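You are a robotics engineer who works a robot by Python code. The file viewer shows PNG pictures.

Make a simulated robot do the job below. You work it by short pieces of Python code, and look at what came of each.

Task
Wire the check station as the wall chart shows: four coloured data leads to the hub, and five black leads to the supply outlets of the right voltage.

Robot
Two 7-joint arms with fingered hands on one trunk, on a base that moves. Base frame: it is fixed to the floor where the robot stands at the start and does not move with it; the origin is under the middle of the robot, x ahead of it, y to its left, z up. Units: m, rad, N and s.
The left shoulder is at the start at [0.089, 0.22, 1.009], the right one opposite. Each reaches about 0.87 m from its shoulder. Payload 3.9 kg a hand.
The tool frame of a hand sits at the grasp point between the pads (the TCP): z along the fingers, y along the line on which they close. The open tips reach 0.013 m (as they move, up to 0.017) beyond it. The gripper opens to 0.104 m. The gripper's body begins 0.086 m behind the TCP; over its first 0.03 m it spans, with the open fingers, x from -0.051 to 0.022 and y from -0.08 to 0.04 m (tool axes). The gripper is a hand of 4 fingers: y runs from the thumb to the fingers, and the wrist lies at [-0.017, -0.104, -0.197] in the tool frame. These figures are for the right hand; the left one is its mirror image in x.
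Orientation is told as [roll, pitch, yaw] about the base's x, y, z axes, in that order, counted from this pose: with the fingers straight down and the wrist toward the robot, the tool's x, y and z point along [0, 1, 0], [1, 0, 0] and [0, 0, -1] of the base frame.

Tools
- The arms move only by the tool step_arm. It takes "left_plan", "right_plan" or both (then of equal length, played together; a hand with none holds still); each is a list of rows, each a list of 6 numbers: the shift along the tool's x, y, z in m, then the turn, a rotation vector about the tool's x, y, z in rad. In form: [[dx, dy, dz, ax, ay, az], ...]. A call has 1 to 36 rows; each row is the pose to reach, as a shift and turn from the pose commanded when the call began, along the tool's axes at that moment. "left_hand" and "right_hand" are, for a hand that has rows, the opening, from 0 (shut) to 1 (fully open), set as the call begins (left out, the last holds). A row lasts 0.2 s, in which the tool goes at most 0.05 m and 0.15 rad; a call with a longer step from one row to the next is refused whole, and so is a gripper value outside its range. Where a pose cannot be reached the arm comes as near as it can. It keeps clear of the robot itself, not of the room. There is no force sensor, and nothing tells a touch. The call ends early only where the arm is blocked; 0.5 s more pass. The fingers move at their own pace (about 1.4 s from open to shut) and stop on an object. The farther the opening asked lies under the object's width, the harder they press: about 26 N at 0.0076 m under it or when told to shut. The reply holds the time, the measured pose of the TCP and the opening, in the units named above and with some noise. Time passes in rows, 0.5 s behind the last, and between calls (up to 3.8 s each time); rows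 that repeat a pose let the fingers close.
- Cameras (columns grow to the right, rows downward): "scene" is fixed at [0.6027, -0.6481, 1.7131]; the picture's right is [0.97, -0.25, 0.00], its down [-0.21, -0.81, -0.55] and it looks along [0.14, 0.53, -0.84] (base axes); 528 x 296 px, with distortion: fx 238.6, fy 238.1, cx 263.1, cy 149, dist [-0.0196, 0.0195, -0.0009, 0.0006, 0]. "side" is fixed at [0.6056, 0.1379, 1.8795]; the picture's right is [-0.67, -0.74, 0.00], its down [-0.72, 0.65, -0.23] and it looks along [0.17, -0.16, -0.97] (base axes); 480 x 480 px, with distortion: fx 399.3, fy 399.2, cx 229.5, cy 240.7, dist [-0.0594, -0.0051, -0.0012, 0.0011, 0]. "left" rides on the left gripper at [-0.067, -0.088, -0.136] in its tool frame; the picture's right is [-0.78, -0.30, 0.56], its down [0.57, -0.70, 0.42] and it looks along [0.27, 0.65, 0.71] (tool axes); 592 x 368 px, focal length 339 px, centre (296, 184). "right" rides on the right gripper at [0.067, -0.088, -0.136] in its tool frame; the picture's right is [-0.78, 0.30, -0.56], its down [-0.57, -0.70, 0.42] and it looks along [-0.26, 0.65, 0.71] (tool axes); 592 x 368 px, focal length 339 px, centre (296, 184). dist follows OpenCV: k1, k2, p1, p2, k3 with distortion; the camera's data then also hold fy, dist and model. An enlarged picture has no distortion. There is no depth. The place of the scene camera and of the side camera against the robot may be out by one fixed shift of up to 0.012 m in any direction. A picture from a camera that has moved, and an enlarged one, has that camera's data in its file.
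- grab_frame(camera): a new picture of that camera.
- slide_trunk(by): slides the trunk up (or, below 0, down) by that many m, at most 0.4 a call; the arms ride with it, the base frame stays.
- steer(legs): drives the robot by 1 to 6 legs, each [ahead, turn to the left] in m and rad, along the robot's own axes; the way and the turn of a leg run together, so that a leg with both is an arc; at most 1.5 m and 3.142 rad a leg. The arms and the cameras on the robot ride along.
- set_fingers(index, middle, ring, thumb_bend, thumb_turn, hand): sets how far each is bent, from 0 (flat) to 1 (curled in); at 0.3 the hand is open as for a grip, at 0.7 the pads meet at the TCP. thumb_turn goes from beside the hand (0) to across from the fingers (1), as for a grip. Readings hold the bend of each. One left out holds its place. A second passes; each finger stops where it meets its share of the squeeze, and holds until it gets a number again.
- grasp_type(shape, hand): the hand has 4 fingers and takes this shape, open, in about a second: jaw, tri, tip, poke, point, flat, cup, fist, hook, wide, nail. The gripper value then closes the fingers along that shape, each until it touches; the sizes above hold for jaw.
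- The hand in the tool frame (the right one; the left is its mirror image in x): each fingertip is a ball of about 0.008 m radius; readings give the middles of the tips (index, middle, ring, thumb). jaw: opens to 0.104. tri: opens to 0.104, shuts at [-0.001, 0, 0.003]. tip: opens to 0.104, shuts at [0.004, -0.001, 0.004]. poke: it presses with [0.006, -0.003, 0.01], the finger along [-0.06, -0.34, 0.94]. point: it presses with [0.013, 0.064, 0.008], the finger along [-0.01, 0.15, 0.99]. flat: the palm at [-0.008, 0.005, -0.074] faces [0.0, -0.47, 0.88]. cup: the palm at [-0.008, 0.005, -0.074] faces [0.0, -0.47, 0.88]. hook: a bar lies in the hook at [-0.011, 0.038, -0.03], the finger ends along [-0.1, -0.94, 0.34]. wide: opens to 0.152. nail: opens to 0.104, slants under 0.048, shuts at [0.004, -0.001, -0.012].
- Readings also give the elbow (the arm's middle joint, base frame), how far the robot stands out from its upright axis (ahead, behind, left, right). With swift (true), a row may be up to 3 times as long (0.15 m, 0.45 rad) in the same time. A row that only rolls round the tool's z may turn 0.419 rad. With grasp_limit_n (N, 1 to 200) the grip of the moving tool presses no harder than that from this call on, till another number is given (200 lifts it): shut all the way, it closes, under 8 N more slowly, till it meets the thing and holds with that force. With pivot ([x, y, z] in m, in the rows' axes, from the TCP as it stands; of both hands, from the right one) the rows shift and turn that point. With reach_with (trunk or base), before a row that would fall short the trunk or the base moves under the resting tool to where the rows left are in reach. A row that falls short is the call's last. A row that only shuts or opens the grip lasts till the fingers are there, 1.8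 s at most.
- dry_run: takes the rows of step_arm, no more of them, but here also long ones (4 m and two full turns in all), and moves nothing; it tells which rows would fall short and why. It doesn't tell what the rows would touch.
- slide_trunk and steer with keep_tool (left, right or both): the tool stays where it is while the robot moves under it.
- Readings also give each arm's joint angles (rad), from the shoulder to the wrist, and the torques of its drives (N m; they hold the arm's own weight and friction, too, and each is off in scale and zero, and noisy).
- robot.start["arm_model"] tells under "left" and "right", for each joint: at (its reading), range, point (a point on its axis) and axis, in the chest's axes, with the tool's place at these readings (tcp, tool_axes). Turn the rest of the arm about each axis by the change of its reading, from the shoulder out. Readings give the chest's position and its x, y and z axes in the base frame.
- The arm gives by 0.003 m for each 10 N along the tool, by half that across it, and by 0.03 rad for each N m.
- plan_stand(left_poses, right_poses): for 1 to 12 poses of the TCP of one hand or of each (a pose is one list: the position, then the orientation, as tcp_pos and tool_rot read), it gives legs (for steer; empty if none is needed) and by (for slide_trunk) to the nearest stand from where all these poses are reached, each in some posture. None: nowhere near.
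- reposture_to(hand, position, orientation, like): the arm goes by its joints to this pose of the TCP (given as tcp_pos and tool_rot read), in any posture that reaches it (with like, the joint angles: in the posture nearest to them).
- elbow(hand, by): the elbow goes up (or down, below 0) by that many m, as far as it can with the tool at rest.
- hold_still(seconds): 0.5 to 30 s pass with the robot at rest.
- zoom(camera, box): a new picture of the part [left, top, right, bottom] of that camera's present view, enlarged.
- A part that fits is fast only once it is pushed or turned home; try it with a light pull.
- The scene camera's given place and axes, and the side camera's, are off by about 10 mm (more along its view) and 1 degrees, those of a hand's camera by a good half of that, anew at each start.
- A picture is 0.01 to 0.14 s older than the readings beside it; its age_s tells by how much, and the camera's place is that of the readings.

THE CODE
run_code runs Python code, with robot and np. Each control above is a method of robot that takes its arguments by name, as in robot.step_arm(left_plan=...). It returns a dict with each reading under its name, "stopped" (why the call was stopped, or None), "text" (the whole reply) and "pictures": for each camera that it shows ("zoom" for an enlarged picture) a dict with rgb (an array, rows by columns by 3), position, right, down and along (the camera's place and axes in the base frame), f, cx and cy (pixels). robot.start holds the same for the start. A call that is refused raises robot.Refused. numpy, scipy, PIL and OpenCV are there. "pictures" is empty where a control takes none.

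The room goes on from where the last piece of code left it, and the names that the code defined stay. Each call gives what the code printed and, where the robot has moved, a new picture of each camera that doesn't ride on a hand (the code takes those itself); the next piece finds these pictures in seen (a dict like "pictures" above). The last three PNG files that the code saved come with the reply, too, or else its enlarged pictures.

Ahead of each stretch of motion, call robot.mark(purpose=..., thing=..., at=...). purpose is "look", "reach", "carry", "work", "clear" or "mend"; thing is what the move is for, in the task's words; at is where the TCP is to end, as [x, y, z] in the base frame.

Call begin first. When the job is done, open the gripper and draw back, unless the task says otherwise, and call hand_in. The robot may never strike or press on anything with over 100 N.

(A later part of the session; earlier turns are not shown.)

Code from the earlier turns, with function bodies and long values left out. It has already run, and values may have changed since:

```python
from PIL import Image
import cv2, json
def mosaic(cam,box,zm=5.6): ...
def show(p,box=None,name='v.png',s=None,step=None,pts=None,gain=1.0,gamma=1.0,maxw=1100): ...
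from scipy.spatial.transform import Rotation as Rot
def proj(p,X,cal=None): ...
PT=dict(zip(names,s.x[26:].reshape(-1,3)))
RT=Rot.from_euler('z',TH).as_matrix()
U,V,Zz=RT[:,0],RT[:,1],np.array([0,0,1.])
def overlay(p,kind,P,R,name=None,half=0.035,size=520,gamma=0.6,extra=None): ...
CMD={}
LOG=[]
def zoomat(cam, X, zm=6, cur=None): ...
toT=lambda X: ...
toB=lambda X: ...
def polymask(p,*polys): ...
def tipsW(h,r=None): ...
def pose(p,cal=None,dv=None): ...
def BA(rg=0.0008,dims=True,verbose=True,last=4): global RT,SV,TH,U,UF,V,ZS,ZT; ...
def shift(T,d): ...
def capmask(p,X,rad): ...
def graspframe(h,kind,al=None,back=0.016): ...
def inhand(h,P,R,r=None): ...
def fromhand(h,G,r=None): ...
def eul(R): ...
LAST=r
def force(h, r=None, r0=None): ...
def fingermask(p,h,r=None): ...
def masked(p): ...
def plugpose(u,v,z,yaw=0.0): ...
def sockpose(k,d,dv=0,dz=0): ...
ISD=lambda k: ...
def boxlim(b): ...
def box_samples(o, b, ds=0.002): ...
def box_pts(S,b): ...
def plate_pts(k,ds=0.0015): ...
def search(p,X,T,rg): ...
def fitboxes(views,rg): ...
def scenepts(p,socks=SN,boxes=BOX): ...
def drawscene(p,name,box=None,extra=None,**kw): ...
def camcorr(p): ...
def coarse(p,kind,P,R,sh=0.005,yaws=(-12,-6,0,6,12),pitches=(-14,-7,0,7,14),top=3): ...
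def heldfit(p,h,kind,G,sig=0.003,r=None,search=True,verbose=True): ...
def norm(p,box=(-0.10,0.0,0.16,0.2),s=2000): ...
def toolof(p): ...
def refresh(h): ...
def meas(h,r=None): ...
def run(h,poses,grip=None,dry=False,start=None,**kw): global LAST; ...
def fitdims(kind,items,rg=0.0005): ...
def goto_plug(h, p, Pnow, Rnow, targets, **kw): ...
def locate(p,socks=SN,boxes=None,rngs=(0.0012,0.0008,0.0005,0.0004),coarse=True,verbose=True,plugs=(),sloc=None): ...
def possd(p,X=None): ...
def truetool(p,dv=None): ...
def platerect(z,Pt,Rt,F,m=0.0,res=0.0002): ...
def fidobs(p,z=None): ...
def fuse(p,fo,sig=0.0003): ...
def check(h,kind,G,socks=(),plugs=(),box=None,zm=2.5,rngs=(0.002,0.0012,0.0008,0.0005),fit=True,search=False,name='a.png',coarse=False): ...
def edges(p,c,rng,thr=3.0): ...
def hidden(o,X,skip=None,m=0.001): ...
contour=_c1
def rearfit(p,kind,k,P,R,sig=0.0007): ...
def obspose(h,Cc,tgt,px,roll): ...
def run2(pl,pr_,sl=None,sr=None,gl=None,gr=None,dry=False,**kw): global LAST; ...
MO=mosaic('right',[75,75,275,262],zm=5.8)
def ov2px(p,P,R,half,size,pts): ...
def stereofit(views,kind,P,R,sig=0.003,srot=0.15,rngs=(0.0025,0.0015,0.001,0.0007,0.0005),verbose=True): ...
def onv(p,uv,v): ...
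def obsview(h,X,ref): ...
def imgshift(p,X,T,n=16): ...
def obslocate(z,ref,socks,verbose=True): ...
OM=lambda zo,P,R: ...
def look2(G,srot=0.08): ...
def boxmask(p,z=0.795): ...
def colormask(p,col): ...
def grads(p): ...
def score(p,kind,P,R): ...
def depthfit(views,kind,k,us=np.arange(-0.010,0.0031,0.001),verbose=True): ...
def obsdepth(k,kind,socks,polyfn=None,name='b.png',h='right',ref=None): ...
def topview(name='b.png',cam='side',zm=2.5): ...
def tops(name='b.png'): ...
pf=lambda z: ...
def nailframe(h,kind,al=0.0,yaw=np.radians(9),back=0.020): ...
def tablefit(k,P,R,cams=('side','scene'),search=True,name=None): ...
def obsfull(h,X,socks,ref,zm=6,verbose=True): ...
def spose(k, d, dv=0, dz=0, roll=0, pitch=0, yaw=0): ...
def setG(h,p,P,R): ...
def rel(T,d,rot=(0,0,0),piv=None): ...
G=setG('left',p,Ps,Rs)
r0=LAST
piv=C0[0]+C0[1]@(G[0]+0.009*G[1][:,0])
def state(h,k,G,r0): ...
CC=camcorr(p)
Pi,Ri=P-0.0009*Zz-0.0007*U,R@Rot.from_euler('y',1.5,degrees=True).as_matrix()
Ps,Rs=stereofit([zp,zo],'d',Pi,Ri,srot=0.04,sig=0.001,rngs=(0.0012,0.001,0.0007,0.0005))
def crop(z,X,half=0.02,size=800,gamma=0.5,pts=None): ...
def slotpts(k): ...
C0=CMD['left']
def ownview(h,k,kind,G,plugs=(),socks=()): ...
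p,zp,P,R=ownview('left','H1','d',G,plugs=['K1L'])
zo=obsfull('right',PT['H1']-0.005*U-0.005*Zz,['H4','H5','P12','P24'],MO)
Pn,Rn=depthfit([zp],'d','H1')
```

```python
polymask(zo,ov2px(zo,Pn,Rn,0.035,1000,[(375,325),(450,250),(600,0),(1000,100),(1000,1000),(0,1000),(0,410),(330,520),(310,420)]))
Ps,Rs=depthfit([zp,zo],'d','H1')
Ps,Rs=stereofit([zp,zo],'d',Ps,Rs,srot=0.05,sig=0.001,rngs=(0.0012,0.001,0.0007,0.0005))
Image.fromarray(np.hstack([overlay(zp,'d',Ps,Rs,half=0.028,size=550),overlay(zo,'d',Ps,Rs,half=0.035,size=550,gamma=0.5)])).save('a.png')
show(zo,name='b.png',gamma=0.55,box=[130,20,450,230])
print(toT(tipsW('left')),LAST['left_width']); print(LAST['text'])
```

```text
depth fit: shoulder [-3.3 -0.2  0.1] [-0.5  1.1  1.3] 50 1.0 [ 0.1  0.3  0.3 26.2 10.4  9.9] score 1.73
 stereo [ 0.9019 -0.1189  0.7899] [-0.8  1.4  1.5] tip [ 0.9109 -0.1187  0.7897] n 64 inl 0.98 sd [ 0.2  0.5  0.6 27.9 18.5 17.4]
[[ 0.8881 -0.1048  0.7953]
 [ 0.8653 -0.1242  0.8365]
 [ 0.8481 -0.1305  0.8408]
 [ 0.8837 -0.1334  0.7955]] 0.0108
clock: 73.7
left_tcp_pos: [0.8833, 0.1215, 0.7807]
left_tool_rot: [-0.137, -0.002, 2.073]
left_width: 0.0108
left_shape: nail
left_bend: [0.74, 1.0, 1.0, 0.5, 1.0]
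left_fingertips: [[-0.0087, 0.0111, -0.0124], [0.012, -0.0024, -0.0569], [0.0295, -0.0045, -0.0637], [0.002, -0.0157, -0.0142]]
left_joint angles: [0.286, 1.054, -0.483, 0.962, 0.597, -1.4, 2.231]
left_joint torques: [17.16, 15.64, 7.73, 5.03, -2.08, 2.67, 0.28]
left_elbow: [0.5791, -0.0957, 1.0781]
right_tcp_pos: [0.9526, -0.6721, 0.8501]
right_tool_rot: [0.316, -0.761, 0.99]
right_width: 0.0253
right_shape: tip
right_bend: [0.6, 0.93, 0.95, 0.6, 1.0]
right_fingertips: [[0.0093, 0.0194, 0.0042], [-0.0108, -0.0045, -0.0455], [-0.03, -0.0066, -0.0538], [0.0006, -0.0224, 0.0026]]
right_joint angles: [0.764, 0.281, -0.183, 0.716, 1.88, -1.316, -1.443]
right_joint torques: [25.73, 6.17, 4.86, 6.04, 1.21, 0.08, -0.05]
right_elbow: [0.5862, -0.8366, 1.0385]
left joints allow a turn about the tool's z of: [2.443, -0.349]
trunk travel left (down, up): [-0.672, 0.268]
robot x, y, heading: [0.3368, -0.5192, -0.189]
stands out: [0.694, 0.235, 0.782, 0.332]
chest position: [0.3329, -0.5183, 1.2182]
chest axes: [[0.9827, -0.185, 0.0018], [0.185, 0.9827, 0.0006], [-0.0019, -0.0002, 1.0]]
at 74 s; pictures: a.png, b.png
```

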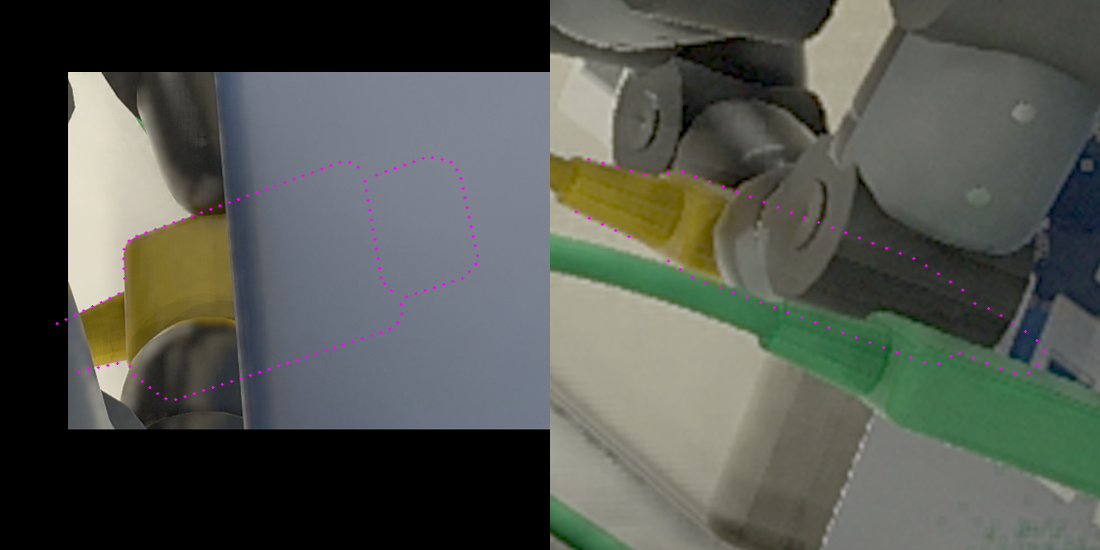

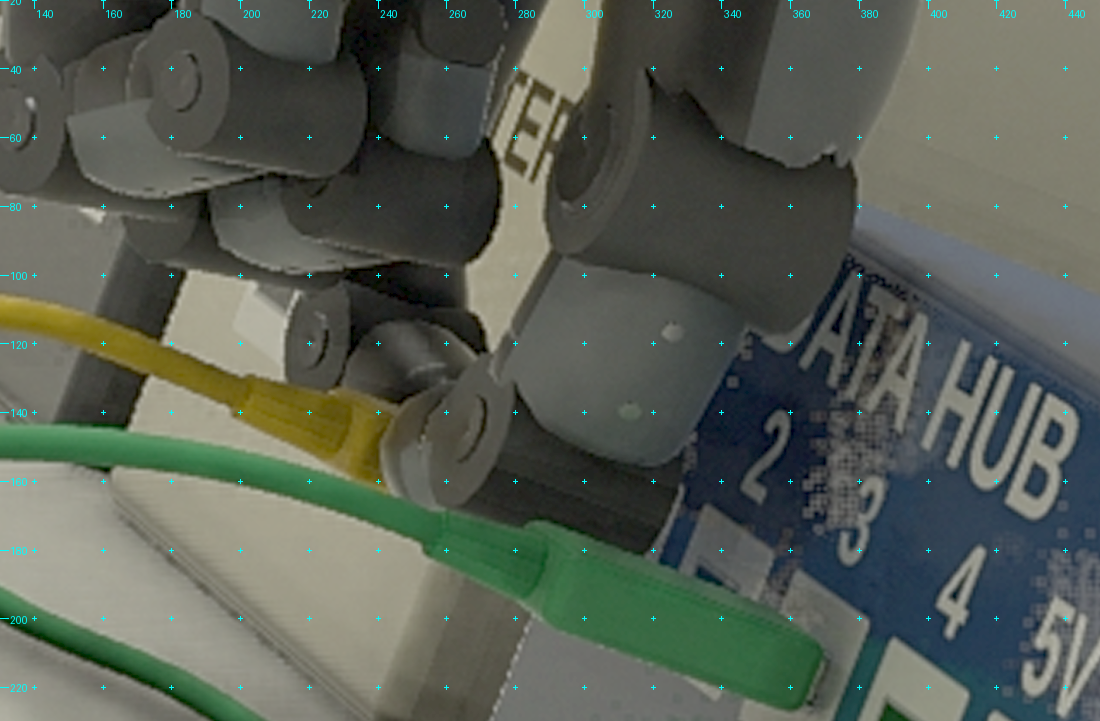

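```python
show(p,name='a.png',gamma=0.6,box=[0,150,600,900])
for r_ in LOG[-7:]: print(r_['clock'],r_['left_fingertips'][0],r_['left_fingertips'][3],r_['left_bend'],r_['left_width'])
z=zoomat('side',PT['H1']); z2=zoomat('scene',PT['H1']); Image.fromarray(np.hstack([crop(z,PT['H1']+0.03*Zz,0.08,550),crop(z2,PT['H1']+0.03*Zz,0.08,550)])).save('b.png')
```

```text
63.3 [-0.0093, 0.0207, -0.0125] [-0.0012, -0.0217, -0.0125] [0.71, 0.93, 0.95, 0.5, 1.0] 0.0275
64.0 [-0.0083, 0.013, -0.0117] [-0.0018, -0.0178, -0.0131] [0.73, 0.93, 0.95, 0.5, 1.0] 0.0178
65.5 [-0.0079, 0.0121, -0.012] [-0.0007, -0.0175, -0.013] [0.74, 0.98, 0.99, 0.5, 1.0] 0.0123
69.8 [-0.0087, 0.0111, -0.0124] [-0.0007, -0.0175, -0.013] [0.74, 1.0, 1.0, 0.5, 1.0] 0.0102
71.5 [-0.0087, 0.0111, -0.0124] [-0.0007, -0.0175, -0.013] [0.74, 1.0, 1.0, 0.5, 1.0] 0.0112
72.4 [-0.0087, 0.0111, -0.0124] [-0.0007, -0.0175, -0.013] [0.74, 1.0, 1.0, 0.5, 1.0] 0.0112
73.7 [-0.0087, 0.0111, -0.0124] [0.002, -0.0157, -0.0142] [0.74, 1.0, 1.0, 0.5, 1.0] 0.0108
at 74 s; pictures: a.png, b.png
```

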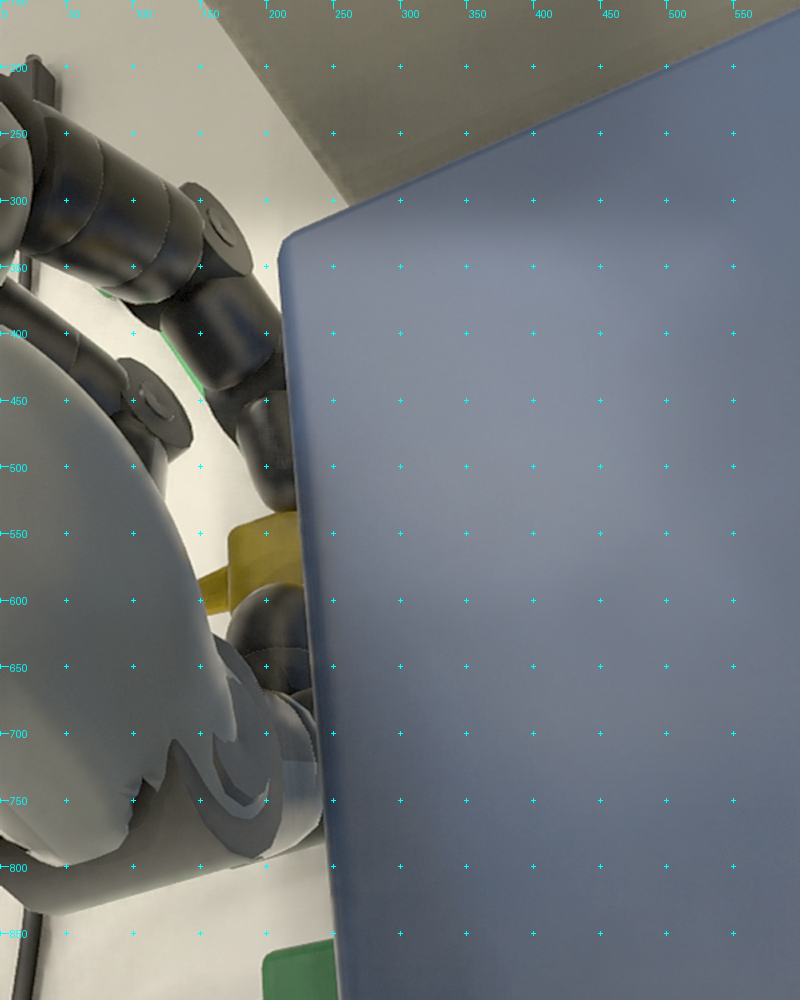

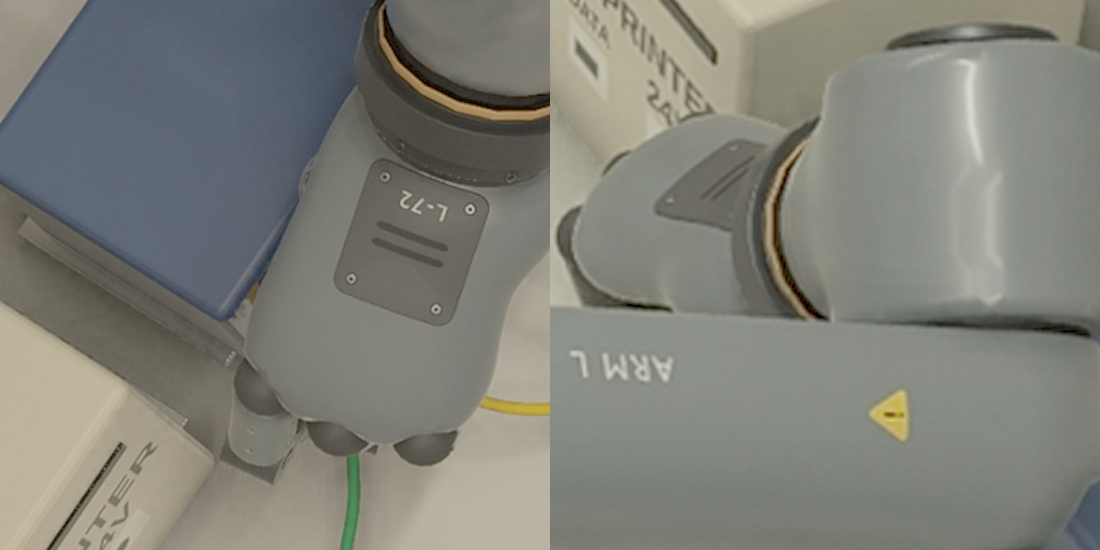

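```python
C0=CMD['left']
r=run('left',[rel(C0,d) for d in ([0,0,0],[1.5,-0.3,0],[3.5,-0.7,0],[5.5,-1.1,0])],start=C0,grip=0,grasp_limit_n=25)
P,R=state('left','H1',G,r0)
p,zp,P,R=ownview('left','H1','d',G,plugs=['K1L'])
zo=obsfull('right',PT['H1']-0.005*U-0.005*Zz,['H4','H5','P12','P24'],MO)
Pn,Rn=depthfit([zp,zo],'d','H1')
Image.fromarray(np.hstack([overlay(zp,'d',Pn,Rn,half=0.028,size=550),overlay(zo,'d',Pn,Rn,half=0.035,size=550,gamma=0.5)])).save('a.png')
```

```text
[left] rows 4 stopped None t 74.8 err(uvz) mm [-6.8  3.9  0.4] rot mrad [ 4. -4.  8.] w 0.0102 q [ 0.31  1.04 -0.5   0.93  0.59 -1.39  2.22]
 F [17.2 -3.5 -0.3] tip by hand [15.1  0.2 -0.3] [-2.6  1.3  1.1]
 locate n 152 med 0.26 dv [ 0.5 -0.9 -0.7 -1.5  1.2 -1.5] sd [0.2 0.2 0.2 1.4 1.  1.8] | at plug (uvz) [0.11 0.17 0.17]
 marker q 0.95 says uv shift [-0.24  0.44]
 fused dv [ 0.5 -0.9 -0.6 -1.6  1.5 -1.4] at plug sd [0.11 0.16 0.17]
 plug (held as before) [ 0.9121 -0.1191  0.7889] [-2.6  1.3  1.2]
 observer shift px [1 9] q 3.96/0.64 n 286 med 0.28
 depth fit: shoulder [-2.6 -0.1  0.3] [-3.   0.1  1. ] 82 1.0 [ 0.1  0.3  0.2 14.4  6.7 10.1] score 2.64
at 75 s; pictures: scene, side, a.png
```

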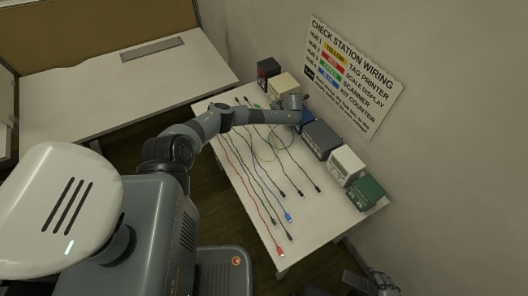

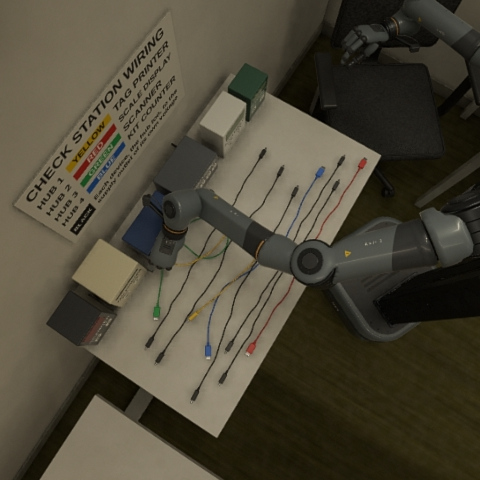

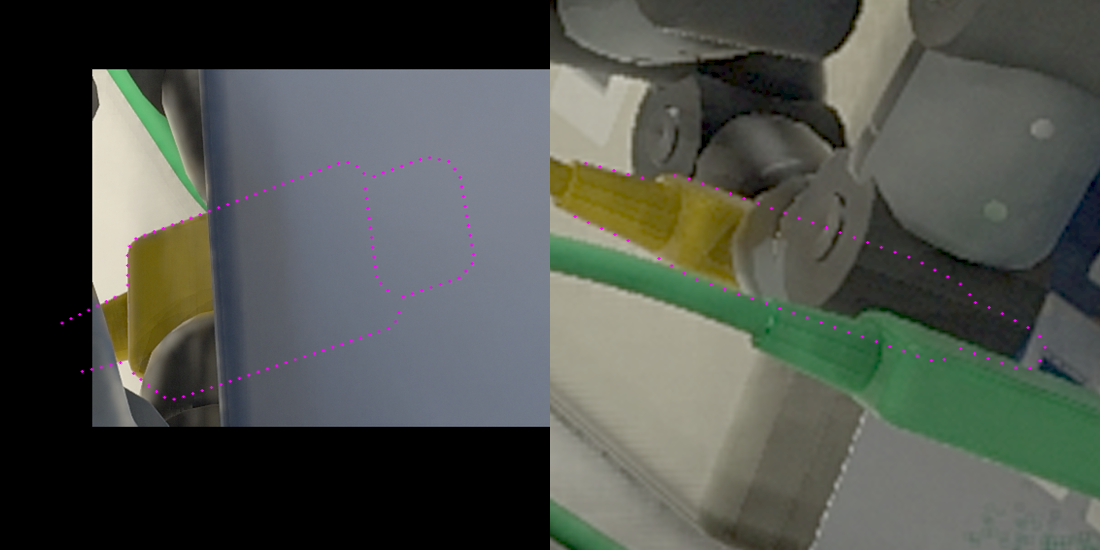

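```python
zg=zoomat('left',PT['H3']-0.03*U,zm=5); zg['dv']=p['dv']; boxmask(zg)
Pg,Rg=depthfit([zg,zo],'d','H3')
Pg2,Rg2=depthfit([zg],'d','H3'); _=depthfit([zp],'d','H1'); _=depthfit([zo],'d','H1')
Image.fromarray(np.hstack([overlay(zg,'d',Pg,Rg,half=0.028,size=550),overlay(zo,'d',Pg,Rg,half=0.035,size=550,gamma=0.5)])).save('a.png')
show(p,name='b.png',gamma=0.6,box=[0,150,600,920])
print(LAST['left_fingertips'],LAST['left_bend'],toT(tipsW('left')))
for r_ in LOG[-5:]: print(r_['clock'],r_['left_joint torques'])
```

```text
depth fit: shoulder [-0.8 -0.4  0.3] [-0.7  1.7  0.1] 137 0.98 [0.1 0.2 0.1 9.3 4.8 5.9] score 4.23
 depth fit: shoulder [-1.8 -0.2 -0.2] [ 0.4 -1.4 -0.4] 36 1.0 [ 1.1  0.2  0.5 37.5 64.1 11.7] score 0.75
 depth fit: shoulder [-3.1 -0.  -0.1] [-0.5 -1.1 -0.1] 30 1.0 [ 0.8  0.3  0.4 33.  38.7 24.5] score 0.64
 depth fit: shoulder [-4.2  0.   0.4] [-3.1 -0.1  0.2] 55 0.93 [ 0.2  0.5  0.2 15.5  7.5 29.3] score 2.29
[[-0.0087, 0.0111, -0.0124], [0.012, -0.0024, -0.0569], [0.0295, -0.0045, -0.0637], [0.0027, -0.0157, -0.0145]] [0.74, 1.0, 1.0, 0.5, 1.0] [[ 0.8914 -0.1045  0.7947]
 [ 0.8687 -0.124   0.8359]
 [ 0.8515 -0.1303  0.8402]
 [ 0.8863 -0.1332  0.7951]]
69.8 [5.16, 15.05, 8.04, 1.88, -1.34, -0.25, 0.06]
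71.5 [8.65, 15.99, 6.49, 1.98, -1.41, -0.28, 0.1]
72.4 [10.54, 15.83, 6.82, 1.96, -1.56, 0.27, 0.06]
73.7 [17.16, 15.64, 7.73, 5.03, -2.08, 2.67, 0.28]
74.8 [19.03, 16.15, 8.04, 5.74, -2.42, 3.5, 0.27]
at 75 s; pictures: a.png, b.png
```

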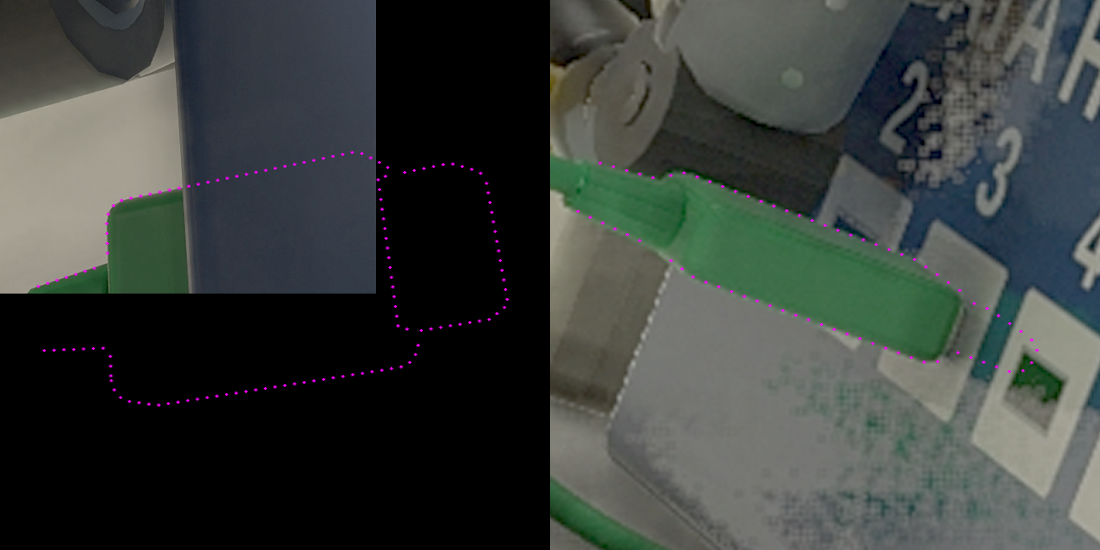

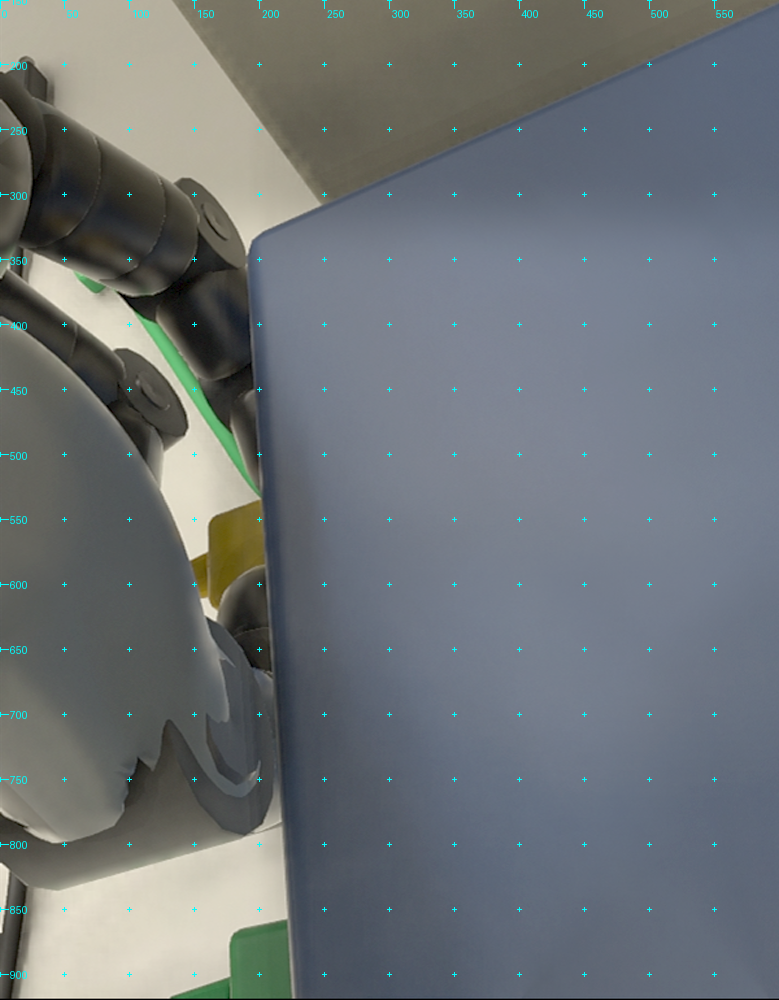

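```python
C0=CMD['left']
r=run('left',[rel(C0,d) for d in ([-5,1.6,0],[-10,3.2,0])],start=C0)
print(force('left',r,r0),toT(tipsW('left')))
t,Rc=camcorr(p); tw=(tipsW('left')@Rc.T+t); mid=(tw[0]+tw[3])/2; print('tips true',toT(tw[[0,3]]))
```

```text
[left] rows 2 stopped None t 75.7 err(uvz) mm [ 2.4 -1.4  2.1] rot mrad [ 1. -6. -3.] w 0.0103 q [ 0.26  1.06 -0.47  0.99  0.6  -1.4   2.23]
[ 0.1 -2.9  3. ] [[ 0.8907 -0.1066  0.7964]
 [ 0.8677 -0.1257  0.8376]
 [ 0.8503 -0.1318  0.8419]
 [ 0.8881 -0.1337  0.7968]]
tips true [[ 0.8918 -0.1065  0.7968]
 [ 0.8892 -0.1336  0.7972]]
at 76 s; pictures: scene, side
```

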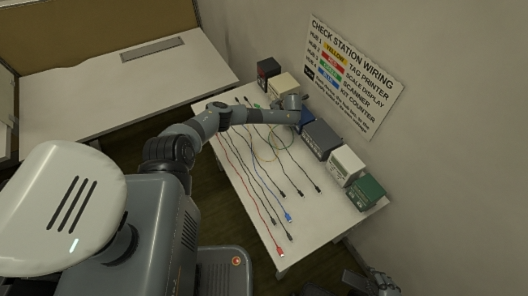

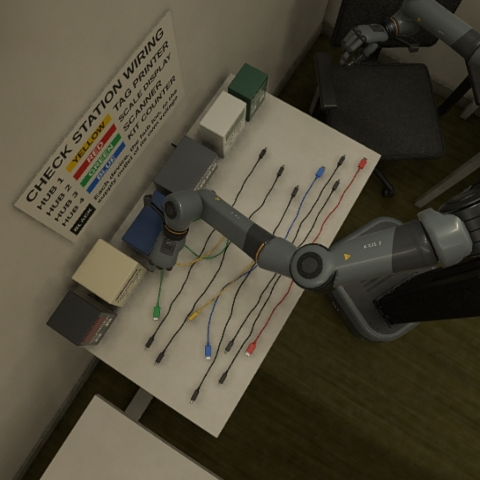

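```python
C0=CMD['left']; piv=C0[0]+C0[1]@np.array([-0.004,-0.003,-0.013])
r=run('left',[rel(C0,[0,0,0]),rel(C0,[-4,0.5,-1]),rel(C0,[-12,1,-2.5],(0,0,2),piv),rel(C0,[-20,1.2,-4],(0,0,4),piv),rel(C0,[-25,1.2,-4.5],(0,0,5),piv)],start=C0,grip=0.22)
print(toT(tipsW('left')[[0,3]]))
p,zp,P,R=ownview('left','H1','d',G,plugs=['K1L'])
zp=zoomat('left',PT['H1']-0.03*U,zm=5); zp['dv']=p['dv']; fingermask(zp,'left'); boxmask(zp)
zo=obsfull('right',PT['H1']-0.005*U-0.005*Zz,['H4','H5','P12','P24'],MO)
Pn,Rn=depthfit([zp,zo],'d','H1')
Image.fromarray(np.hstack([overlay(zp,'d',Pn,Rn,half=0.035,size=550),overlay(zo,'d',Pn,Rn,half=0.04,size=550,gamma=0.5)])).save('a.png')
```

```text
[left] rows 5 stopped None t 77.8 err(uvz) mm [ 2.8 -0.4  1.1] rot mrad [ 0. -4.  4.] w 0.0232 q [ 0.21  1.07 -0.44  1.05  0.62 -1.46  2.33]
[[ 0.8623 -0.0964  0.7896]
 [ 0.8663 -0.1361  0.7895]]
 locate n 183 med 0.26 dv [-0.  -1.1  0.6 -0.8  2.3 -1.2] sd [0.3 0.3 0.9 1.3 1.5 1.7] | at plug (uvz) [0.26 0.72 0.58]
 marker q 0.96 says uv shift [-0.49  0.78]
 fused dv [ 0.2 -1.3  1.5 -0.3  1.5 -1.3] at plug sd [0.12 0.28 0.26]
 plug (held as before) [ 0.8856 -0.1154  0.7839] [-2.8  1.3  5.9]
 observer shift px [0 2] q 3.97/0.72 n 288 med 0.29
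 depth fit: shoulder [-3.1  0.1 -0.3] [ 1.5 -1.4  0.3] 146 0.95 [ 0.1  0.1  0.1 15.1  6.1  4.9] score 3.71
at 78 s; pictures: scene, side, a.png
```

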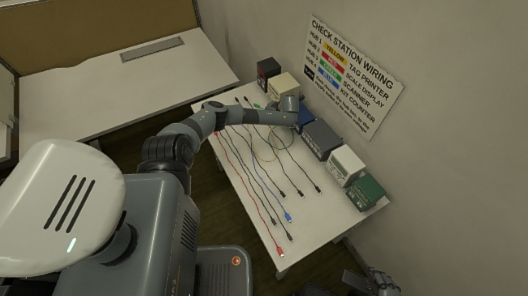

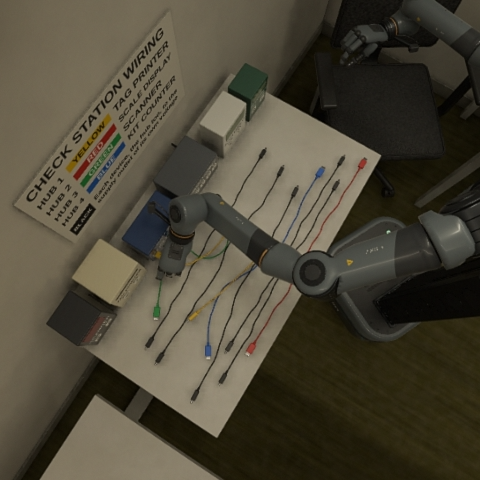

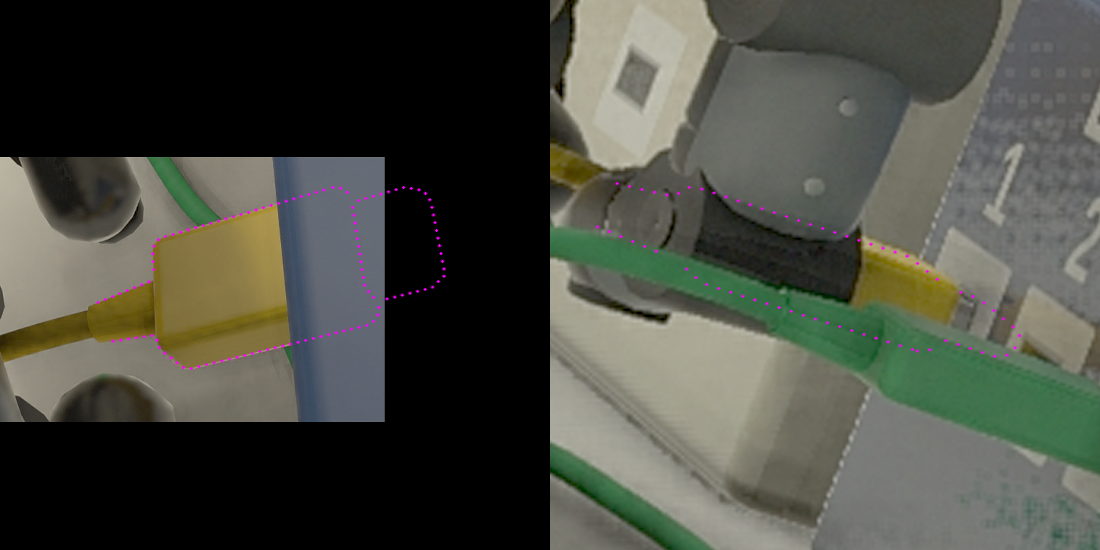

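```python
C0=CMD['left']; r1=LAST
r=run('left',[C0],start=C0,grip=0,grasp_limit_n=12)
print(toT(tipsW('left')[[0,3]]),force('left',r,r1))
r=run('left',[rel(C0,d) for d in ([2,0,0.3],[6,-0.6,0.5],[10,-1.5,0.7],[14,-2.6,0.7],[18,-3.7,0.7],[20,-4.3,0.7])],start=C0)
print(toT(tipsW('left')[[0,3]]),force('left',r,r0))
def seat(h,k,kind,osocks,plugs=(),oh='right',ref=None,name='a.png',poly=None):
    box=[195,0,592,368] if h=='left' else [0,0,397,368]
    p=mosaic(h,box,zm=2.5); fingermask(p,h); locate(p,socks=[],coarse=False,rngs=(0.002,0.0012,0.0008,0.0005),plugs=plugs,verbose=False); fuse(p,fidobs(p))
    zp=zoomat(h,PT[k]-0.03*U,zm=5); zp['dv']=p['dv']; fingermask(zp,h); boxmask(zp)
    zo=obsfull(oh,PT[k]-0.005*U-0.005*Zz,osocks,ref or MO)
    Pn,Rn=depthfit([zp,zo],kind,k)
    Image.fromarray(np.hstack([overlay(zp,kind,Pn,Rn,half=0.035,size=550),overlay(zo,kind,Pn,Rn,half=0.04,size=550,gamma=0.5)])).save(name)
    return p,zp,zo,Pn,Rn
p,zp,zo,Pn,Rn=seat('left','H1','d',['H4','H5','P12','P24'],['K1L'])
```

```text
[left] rows 1 stopped None t 79.5 err(uvz) mm [ 1.5  0.9 -0.2] rot mrad [ 2. -2.  5.] w 0.0000 q [ 0.21  1.07 -0.45  1.05  0.62 -1.46  2.33]
[[ 0.865  -0.1113  0.7892]
 [ 0.8618 -0.127   0.7886]] [ 0.1 -0.2  0.6]
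[left] rows 6 stopped None t 81.4 err(uvz) mm [ 0.7 -0.7 -4.5] rot mrad [-2. -1.  5.] w 0.0000 q [ 0.31  1.02 -0.49  0.92  0.6  -1.44  2.29]
[[ 0.884  -0.1192  0.7858]
 [ 0.8789 -0.1278  0.7866]] [ 6.9 -2.5  6.8]
 marker q 0.95 says uv shift [-0.54  0.54]
 fused dv [-1.2 -0.6 -0.2 -0.4  0.6 -2.3] at plug sd [0.1  0.19 0.17]
 observer shift px [-1  3] q 3.96/0.73 n 288 med 0.26
 depth fit: shoulder [-9.5  0.   0.1] [-0.6  3.1  0.4] 53 0.92 [ 0.2  0.3  0.1 14.8  6.8 11.4] score 1.53
at 81 s; pictures: scene, side, a.png
```

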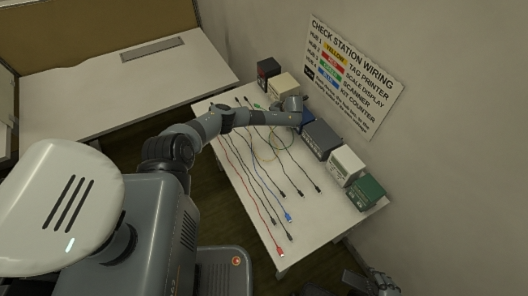

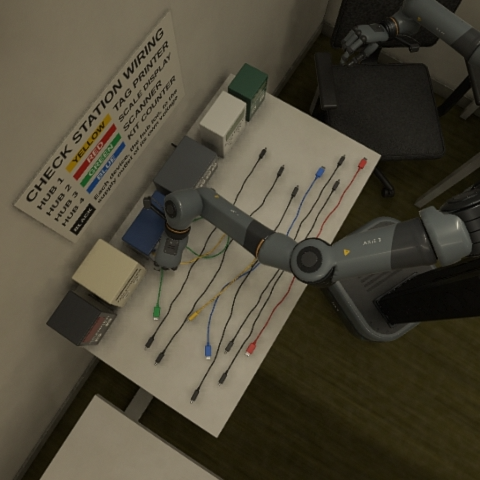

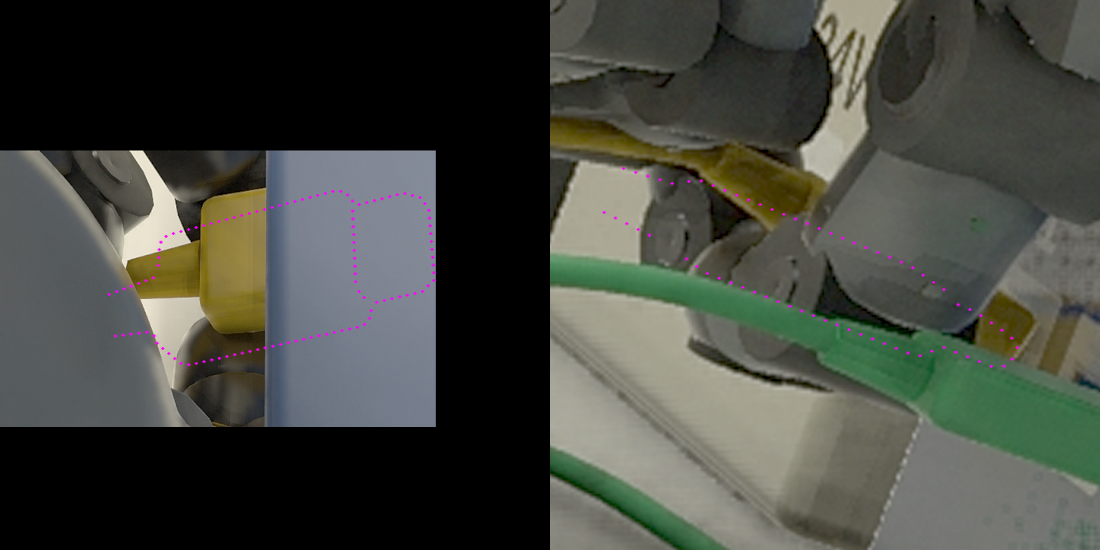

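```python
robot.mark(purpose='mend',thing='yellow data lead in hub port 1',at=[float(x) for x in C0[0]])
r=run('left',[rel(C0,d) for d in ([15,-2.8,0],[8,-1,0],[2,0,0],[-1,0,0])],start=CMD['left'])
print(toT(tipsW('left')[[0,3]]),force('left',r,r0))
p,zp,zo,Pn,Rn=seat('left','H1','d',['H4','H5','P12','P24'],['K1L'])
```

```text
[left] rows 4 stopped None t 82.7 err(uvz) mm [ 1.2 -2.  -1.3] rot mrad [-1. -4.  2.] w 0.0000 q [ 0.19  1.07 -0.43  1.07  0.61 -1.47  2.33]
[[ 0.8642 -0.1167  0.7876]
 [ 0.8583 -0.1247  0.7888]] [ 0.  -0.7  0.5]
 marker q 0.96 says uv shift [-0.45  1.41]
 fused dv [ 0.2 -1.9  0.4  1.6 -1.8 -0.8] at plug sd [0.19 0.3  0.4 ]
 observer shift px [0 5] q 3.96/0.71 n 288 med 0.27
 depth fit: shoulder [-1.4 -0.1  0.3] [0.6 7.3 0.5] 126 0.95 [ 0.1  0.1  0.1 14.5  5.9  6.8] score 3.95
at 87 s; pictures: scene, side, a.png
```

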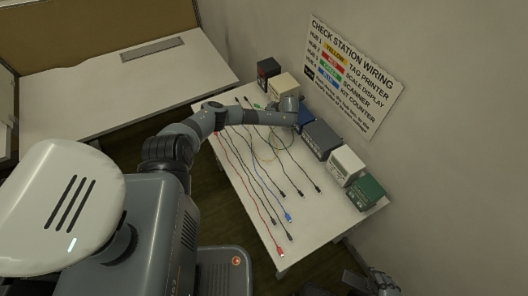

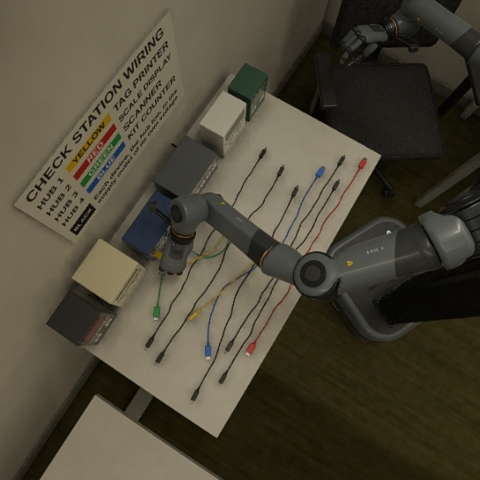

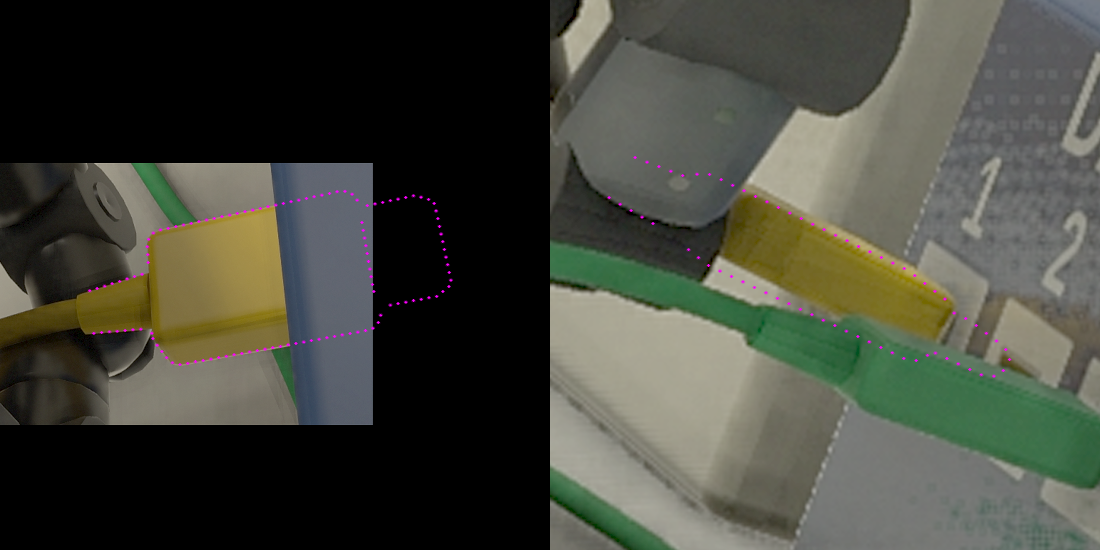

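```python
C1=CMD['left']
r=run('left',[rel(C0,[-1,0,0]),rel(C0,[-1,0,0]),rel(C0,[0,0,0.5]),rel(C0,[4,0,1]),rel(C0,[11,0,1.5]),rel(C0,[17,0,1.5])],start=C1,grip=0.26,grasp_limit_n=200)
print(toT(tipsW('left')[[0,3]]),force('left',r,r0))
p,zp,zo,Pn,Rn=seat('left','H1','d',['H4','H5','P12','P24'],['K1L'])
t,Rc=camcorr(p); print('true tips',toT((tipsW('left')@Rc.T+t)[[0,3]]))
```

```text
[left] rows 6 stopped None t 90.9 err(uvz) mm [ 1.7 -1.3  0.3] rot mrad [-0. -2.  2.] w 0.0275 q [ 0.3   1.03 -0.47  0.93  0.6  -1.44  2.28]
[[ 0.8789 -0.0967  0.7909]
 [ 0.8833 -0.1385  0.7907]] [-0.  -0.7  0.6]
 marker q 0.95 says uv shift [-0.35  0.62]
 fused dv [ 0.8 -1.4  0.2 -1.7  1.1 -1.1] at plug sd [0.1  0.2  0.19]
 observer shift px [0 5] q 3.99/0.71 n 288 med 0.27
 depth fit: shoulder [-2.1  0.1  0.5] [0.3 1.  0.9] 95 0.98 [ 0.1  0.2  0.2 15.2  8.9  6.6] score 3.24
true tips [[ 0.88   -0.0956  0.7909]
 [ 0.8844 -0.1374  0.7908]]
at 91 s; pictures: scene, side, a.png
```

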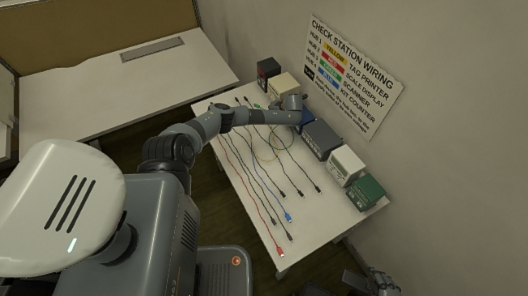

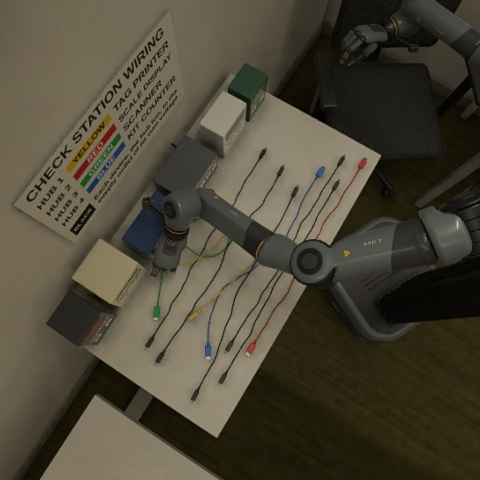

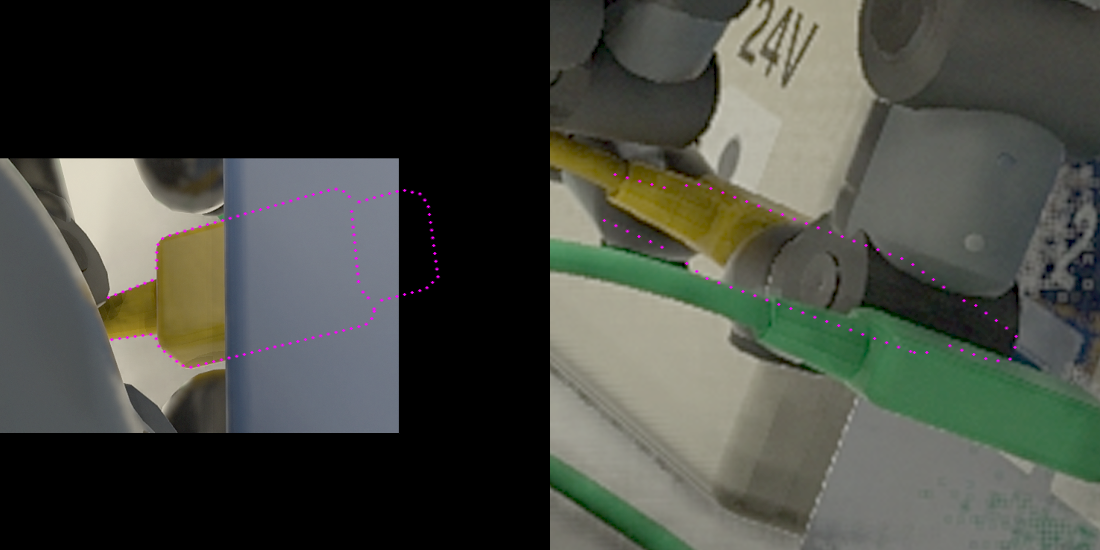

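```python
C1=CMD['left']; C2=rel(C1,[0,0,1])
robot.mark(purpose='work',thing='yellow data lead into hub port 1',at=[float(x) for x in rel(C2,[2,0,0])[0]])
r=run('left',[C2,C2,C2],start=C1,grip=0,grasp_limit_n=26)
print(toT(tipsW('left')[[0,3]]),force('left',r,r0),r['left_bend'])
zp1=zoomat('left',PT['H1']-0.03*U,zm=5); zp1['dv']=p['dv']
Image.fromarray(crop(zp1,PT['H1']-0.025*U,0.03,600)).save('b.png')
```

```text
[left] rows 3 stopped None t 92.0 err(uvz) mm [ 1.8 -1.  -0.6] rot mrad [ 0. -1.  4.] w 0.0144 q [ 0.29  1.03 -0.47  0.95  0.6  -1.44  2.29]
[[ 0.8808 -0.107   0.7921]
 [ 0.8827 -0.135   0.7919]] [-0.3 -1.5  1.5] [0.75, 0.94, 0.96, 0.5, 1.0]
at 92 s; pictures: scene, side, b.png
```

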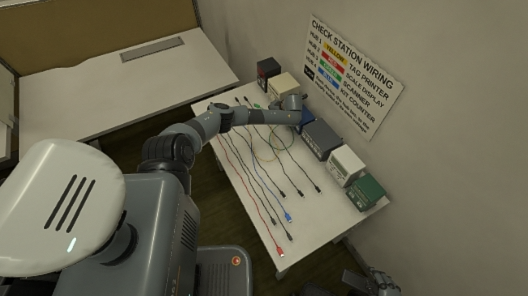

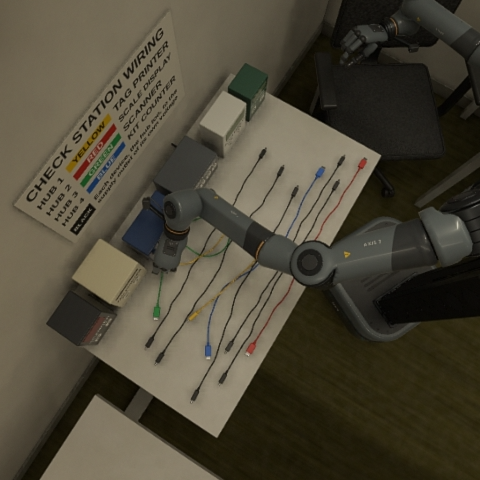

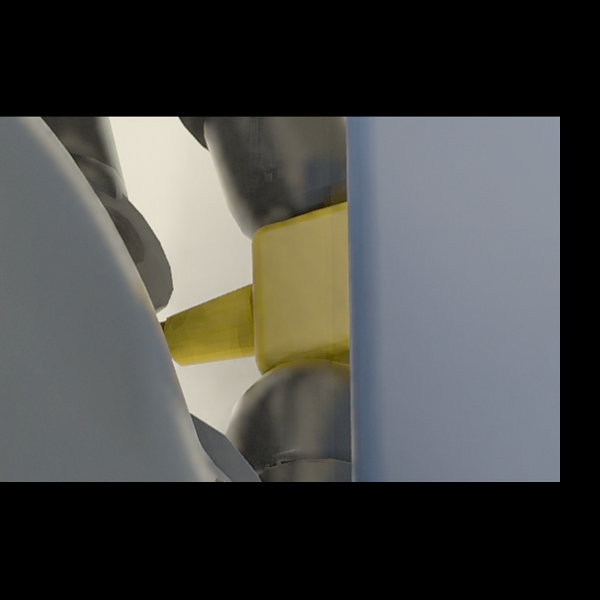

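```python
p,zp,zo,Pn,Rn=seat('left','H1','d',['H4','H5','P12','P24'],['K1L'])
Ps,Rs=stereofit([zp,zo],'d',Pn,Rn,srot=0.1,sig=0.001,rngs=(0.0015,0.001,0.0007,0.0005))
Image.fromarray(np.hstack([overlay(zp,'d',Ps,Rs,half=0.03,size=550),overlay(zo,'d',Ps,Rs,half=0.03,size=550,gamma=0.5)])).save('a.png')
t,Rc=camcorr(p); print('true tips',toT((tipsW('left')@Rc.T+t)[[0,3]]))
```

```text
marker q 0.96 says uv shift [-0.56  0.58]
 fused dv [-0.9 -1.3 -0.8 -0.8  3.1 -1.5] at plug sd [0.1  0.2  0.19]
 observer shift px [0 5] q 3.99/0.70 n 288 med 0.27
 depth fit: shoulder [-0.9 -0.1  1. ] [-1.3  3.3  2.2] 59 0.98 [ 0.3  0.3  0.2 19.1  6.8  9.4] score 2.34
 stereo [ 0.9042 -0.1193  0.7911] [-2.7  3.2  3.5] tip [ 0.9132 -0.1188  0.7906] n 77 inl 0.96 sd [ 0.2  0.8  0.2 21.3  7.  24.1]
true tips [[ 0.881  -0.1065  0.7934]
 [ 0.8829 -0.1345  0.7932]]
at 92 s; pictures: a.png
```

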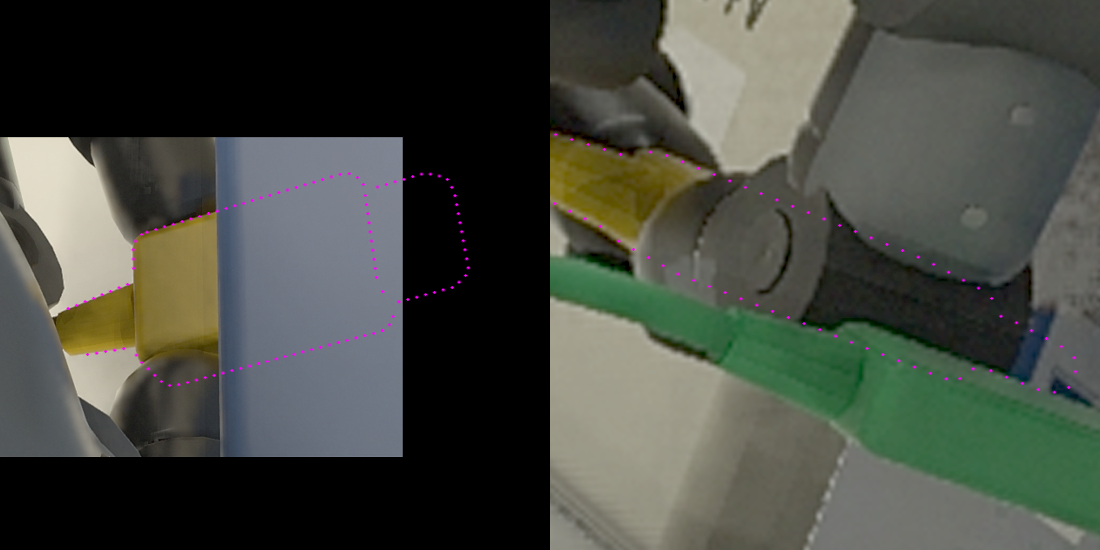

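```python
C2=CMD['left']
r=run('left',[rel(C2,d) for d in ([2,0.6,-1.2],[6,-0.2,-1.8],[11,-1.6,-1.8],[16,-3,-1.8])],start=C2)
print(toT(tipsW('left')[[0,3]]),force('left',r,r0),r['left_bend'])
p,zp,zo,Pn,Rn=seat('left','H1','d',['H4','H5','P12','P24'],['K1L'])
Ps,Rs=stereofit([zp,zo],'d',Pn,Rn,srot=0.05,sig=0.001,rngs=(0.0015,0.001,0.0007,0.0005))
Image.fromarray(np.hstack([overlay(zp,'d',Ps,Rs,half=0.03,size=550),overlay(zo,'d',Ps,Rs,half=0.03,size=550,gamma=0.5)])).save('a.png')
t,Rc=camcorr(p); print('true tips',toT((tipsW('left')@Rc.T+t)[[0,3]]))
```

```text
[left] rows 4 stopped None t 93.3 err(uvz) mm [-4.5  2.7  1.4] rot mrad [ 3.  1. 13.] w 0.0093 q [ 0.39  0.99 -0.51  0.81  0.59 -1.41  2.25]
[[ 0.8904 -0.1063  0.7923]
 [ 0.8875 -0.1315  0.793 ]] [15.3 -4.   1.3] [0.75, 1.0, 1.0, 0.5, 1.0]
 marker q 0.96 says uv shift [-0.38  0.33]
 fused dv [ 0.6 -0.5  0.4 -1.8  2.  -1.2] at plug sd [0.11 0.15 0.17]
 observer shift px [-4  8] q 3.96/0.68 n 288 med 0.26
 depth fit: shoulder [ 0.3 -0.2 -0.2] [0.2 0.5 0.4] 88 0.97 [ 0.1  0.3  0.1 14.5  5.3  9.9] score 2.66
 stereo [ 0.9055 -0.119   0.7897] [0.2 0.6 0.3] tip [ 0.9145 -0.1189  0.7896] n 88 inl 0.98 sd [ 0.2  0.8  0.2 15.4  6.5 24. ]
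true tips [[ 0.8912 -0.106   0.7916]
 [ 0.8883 -0.1311  0.7924]]
at 93 s; pictures: scene, side, a.png
```

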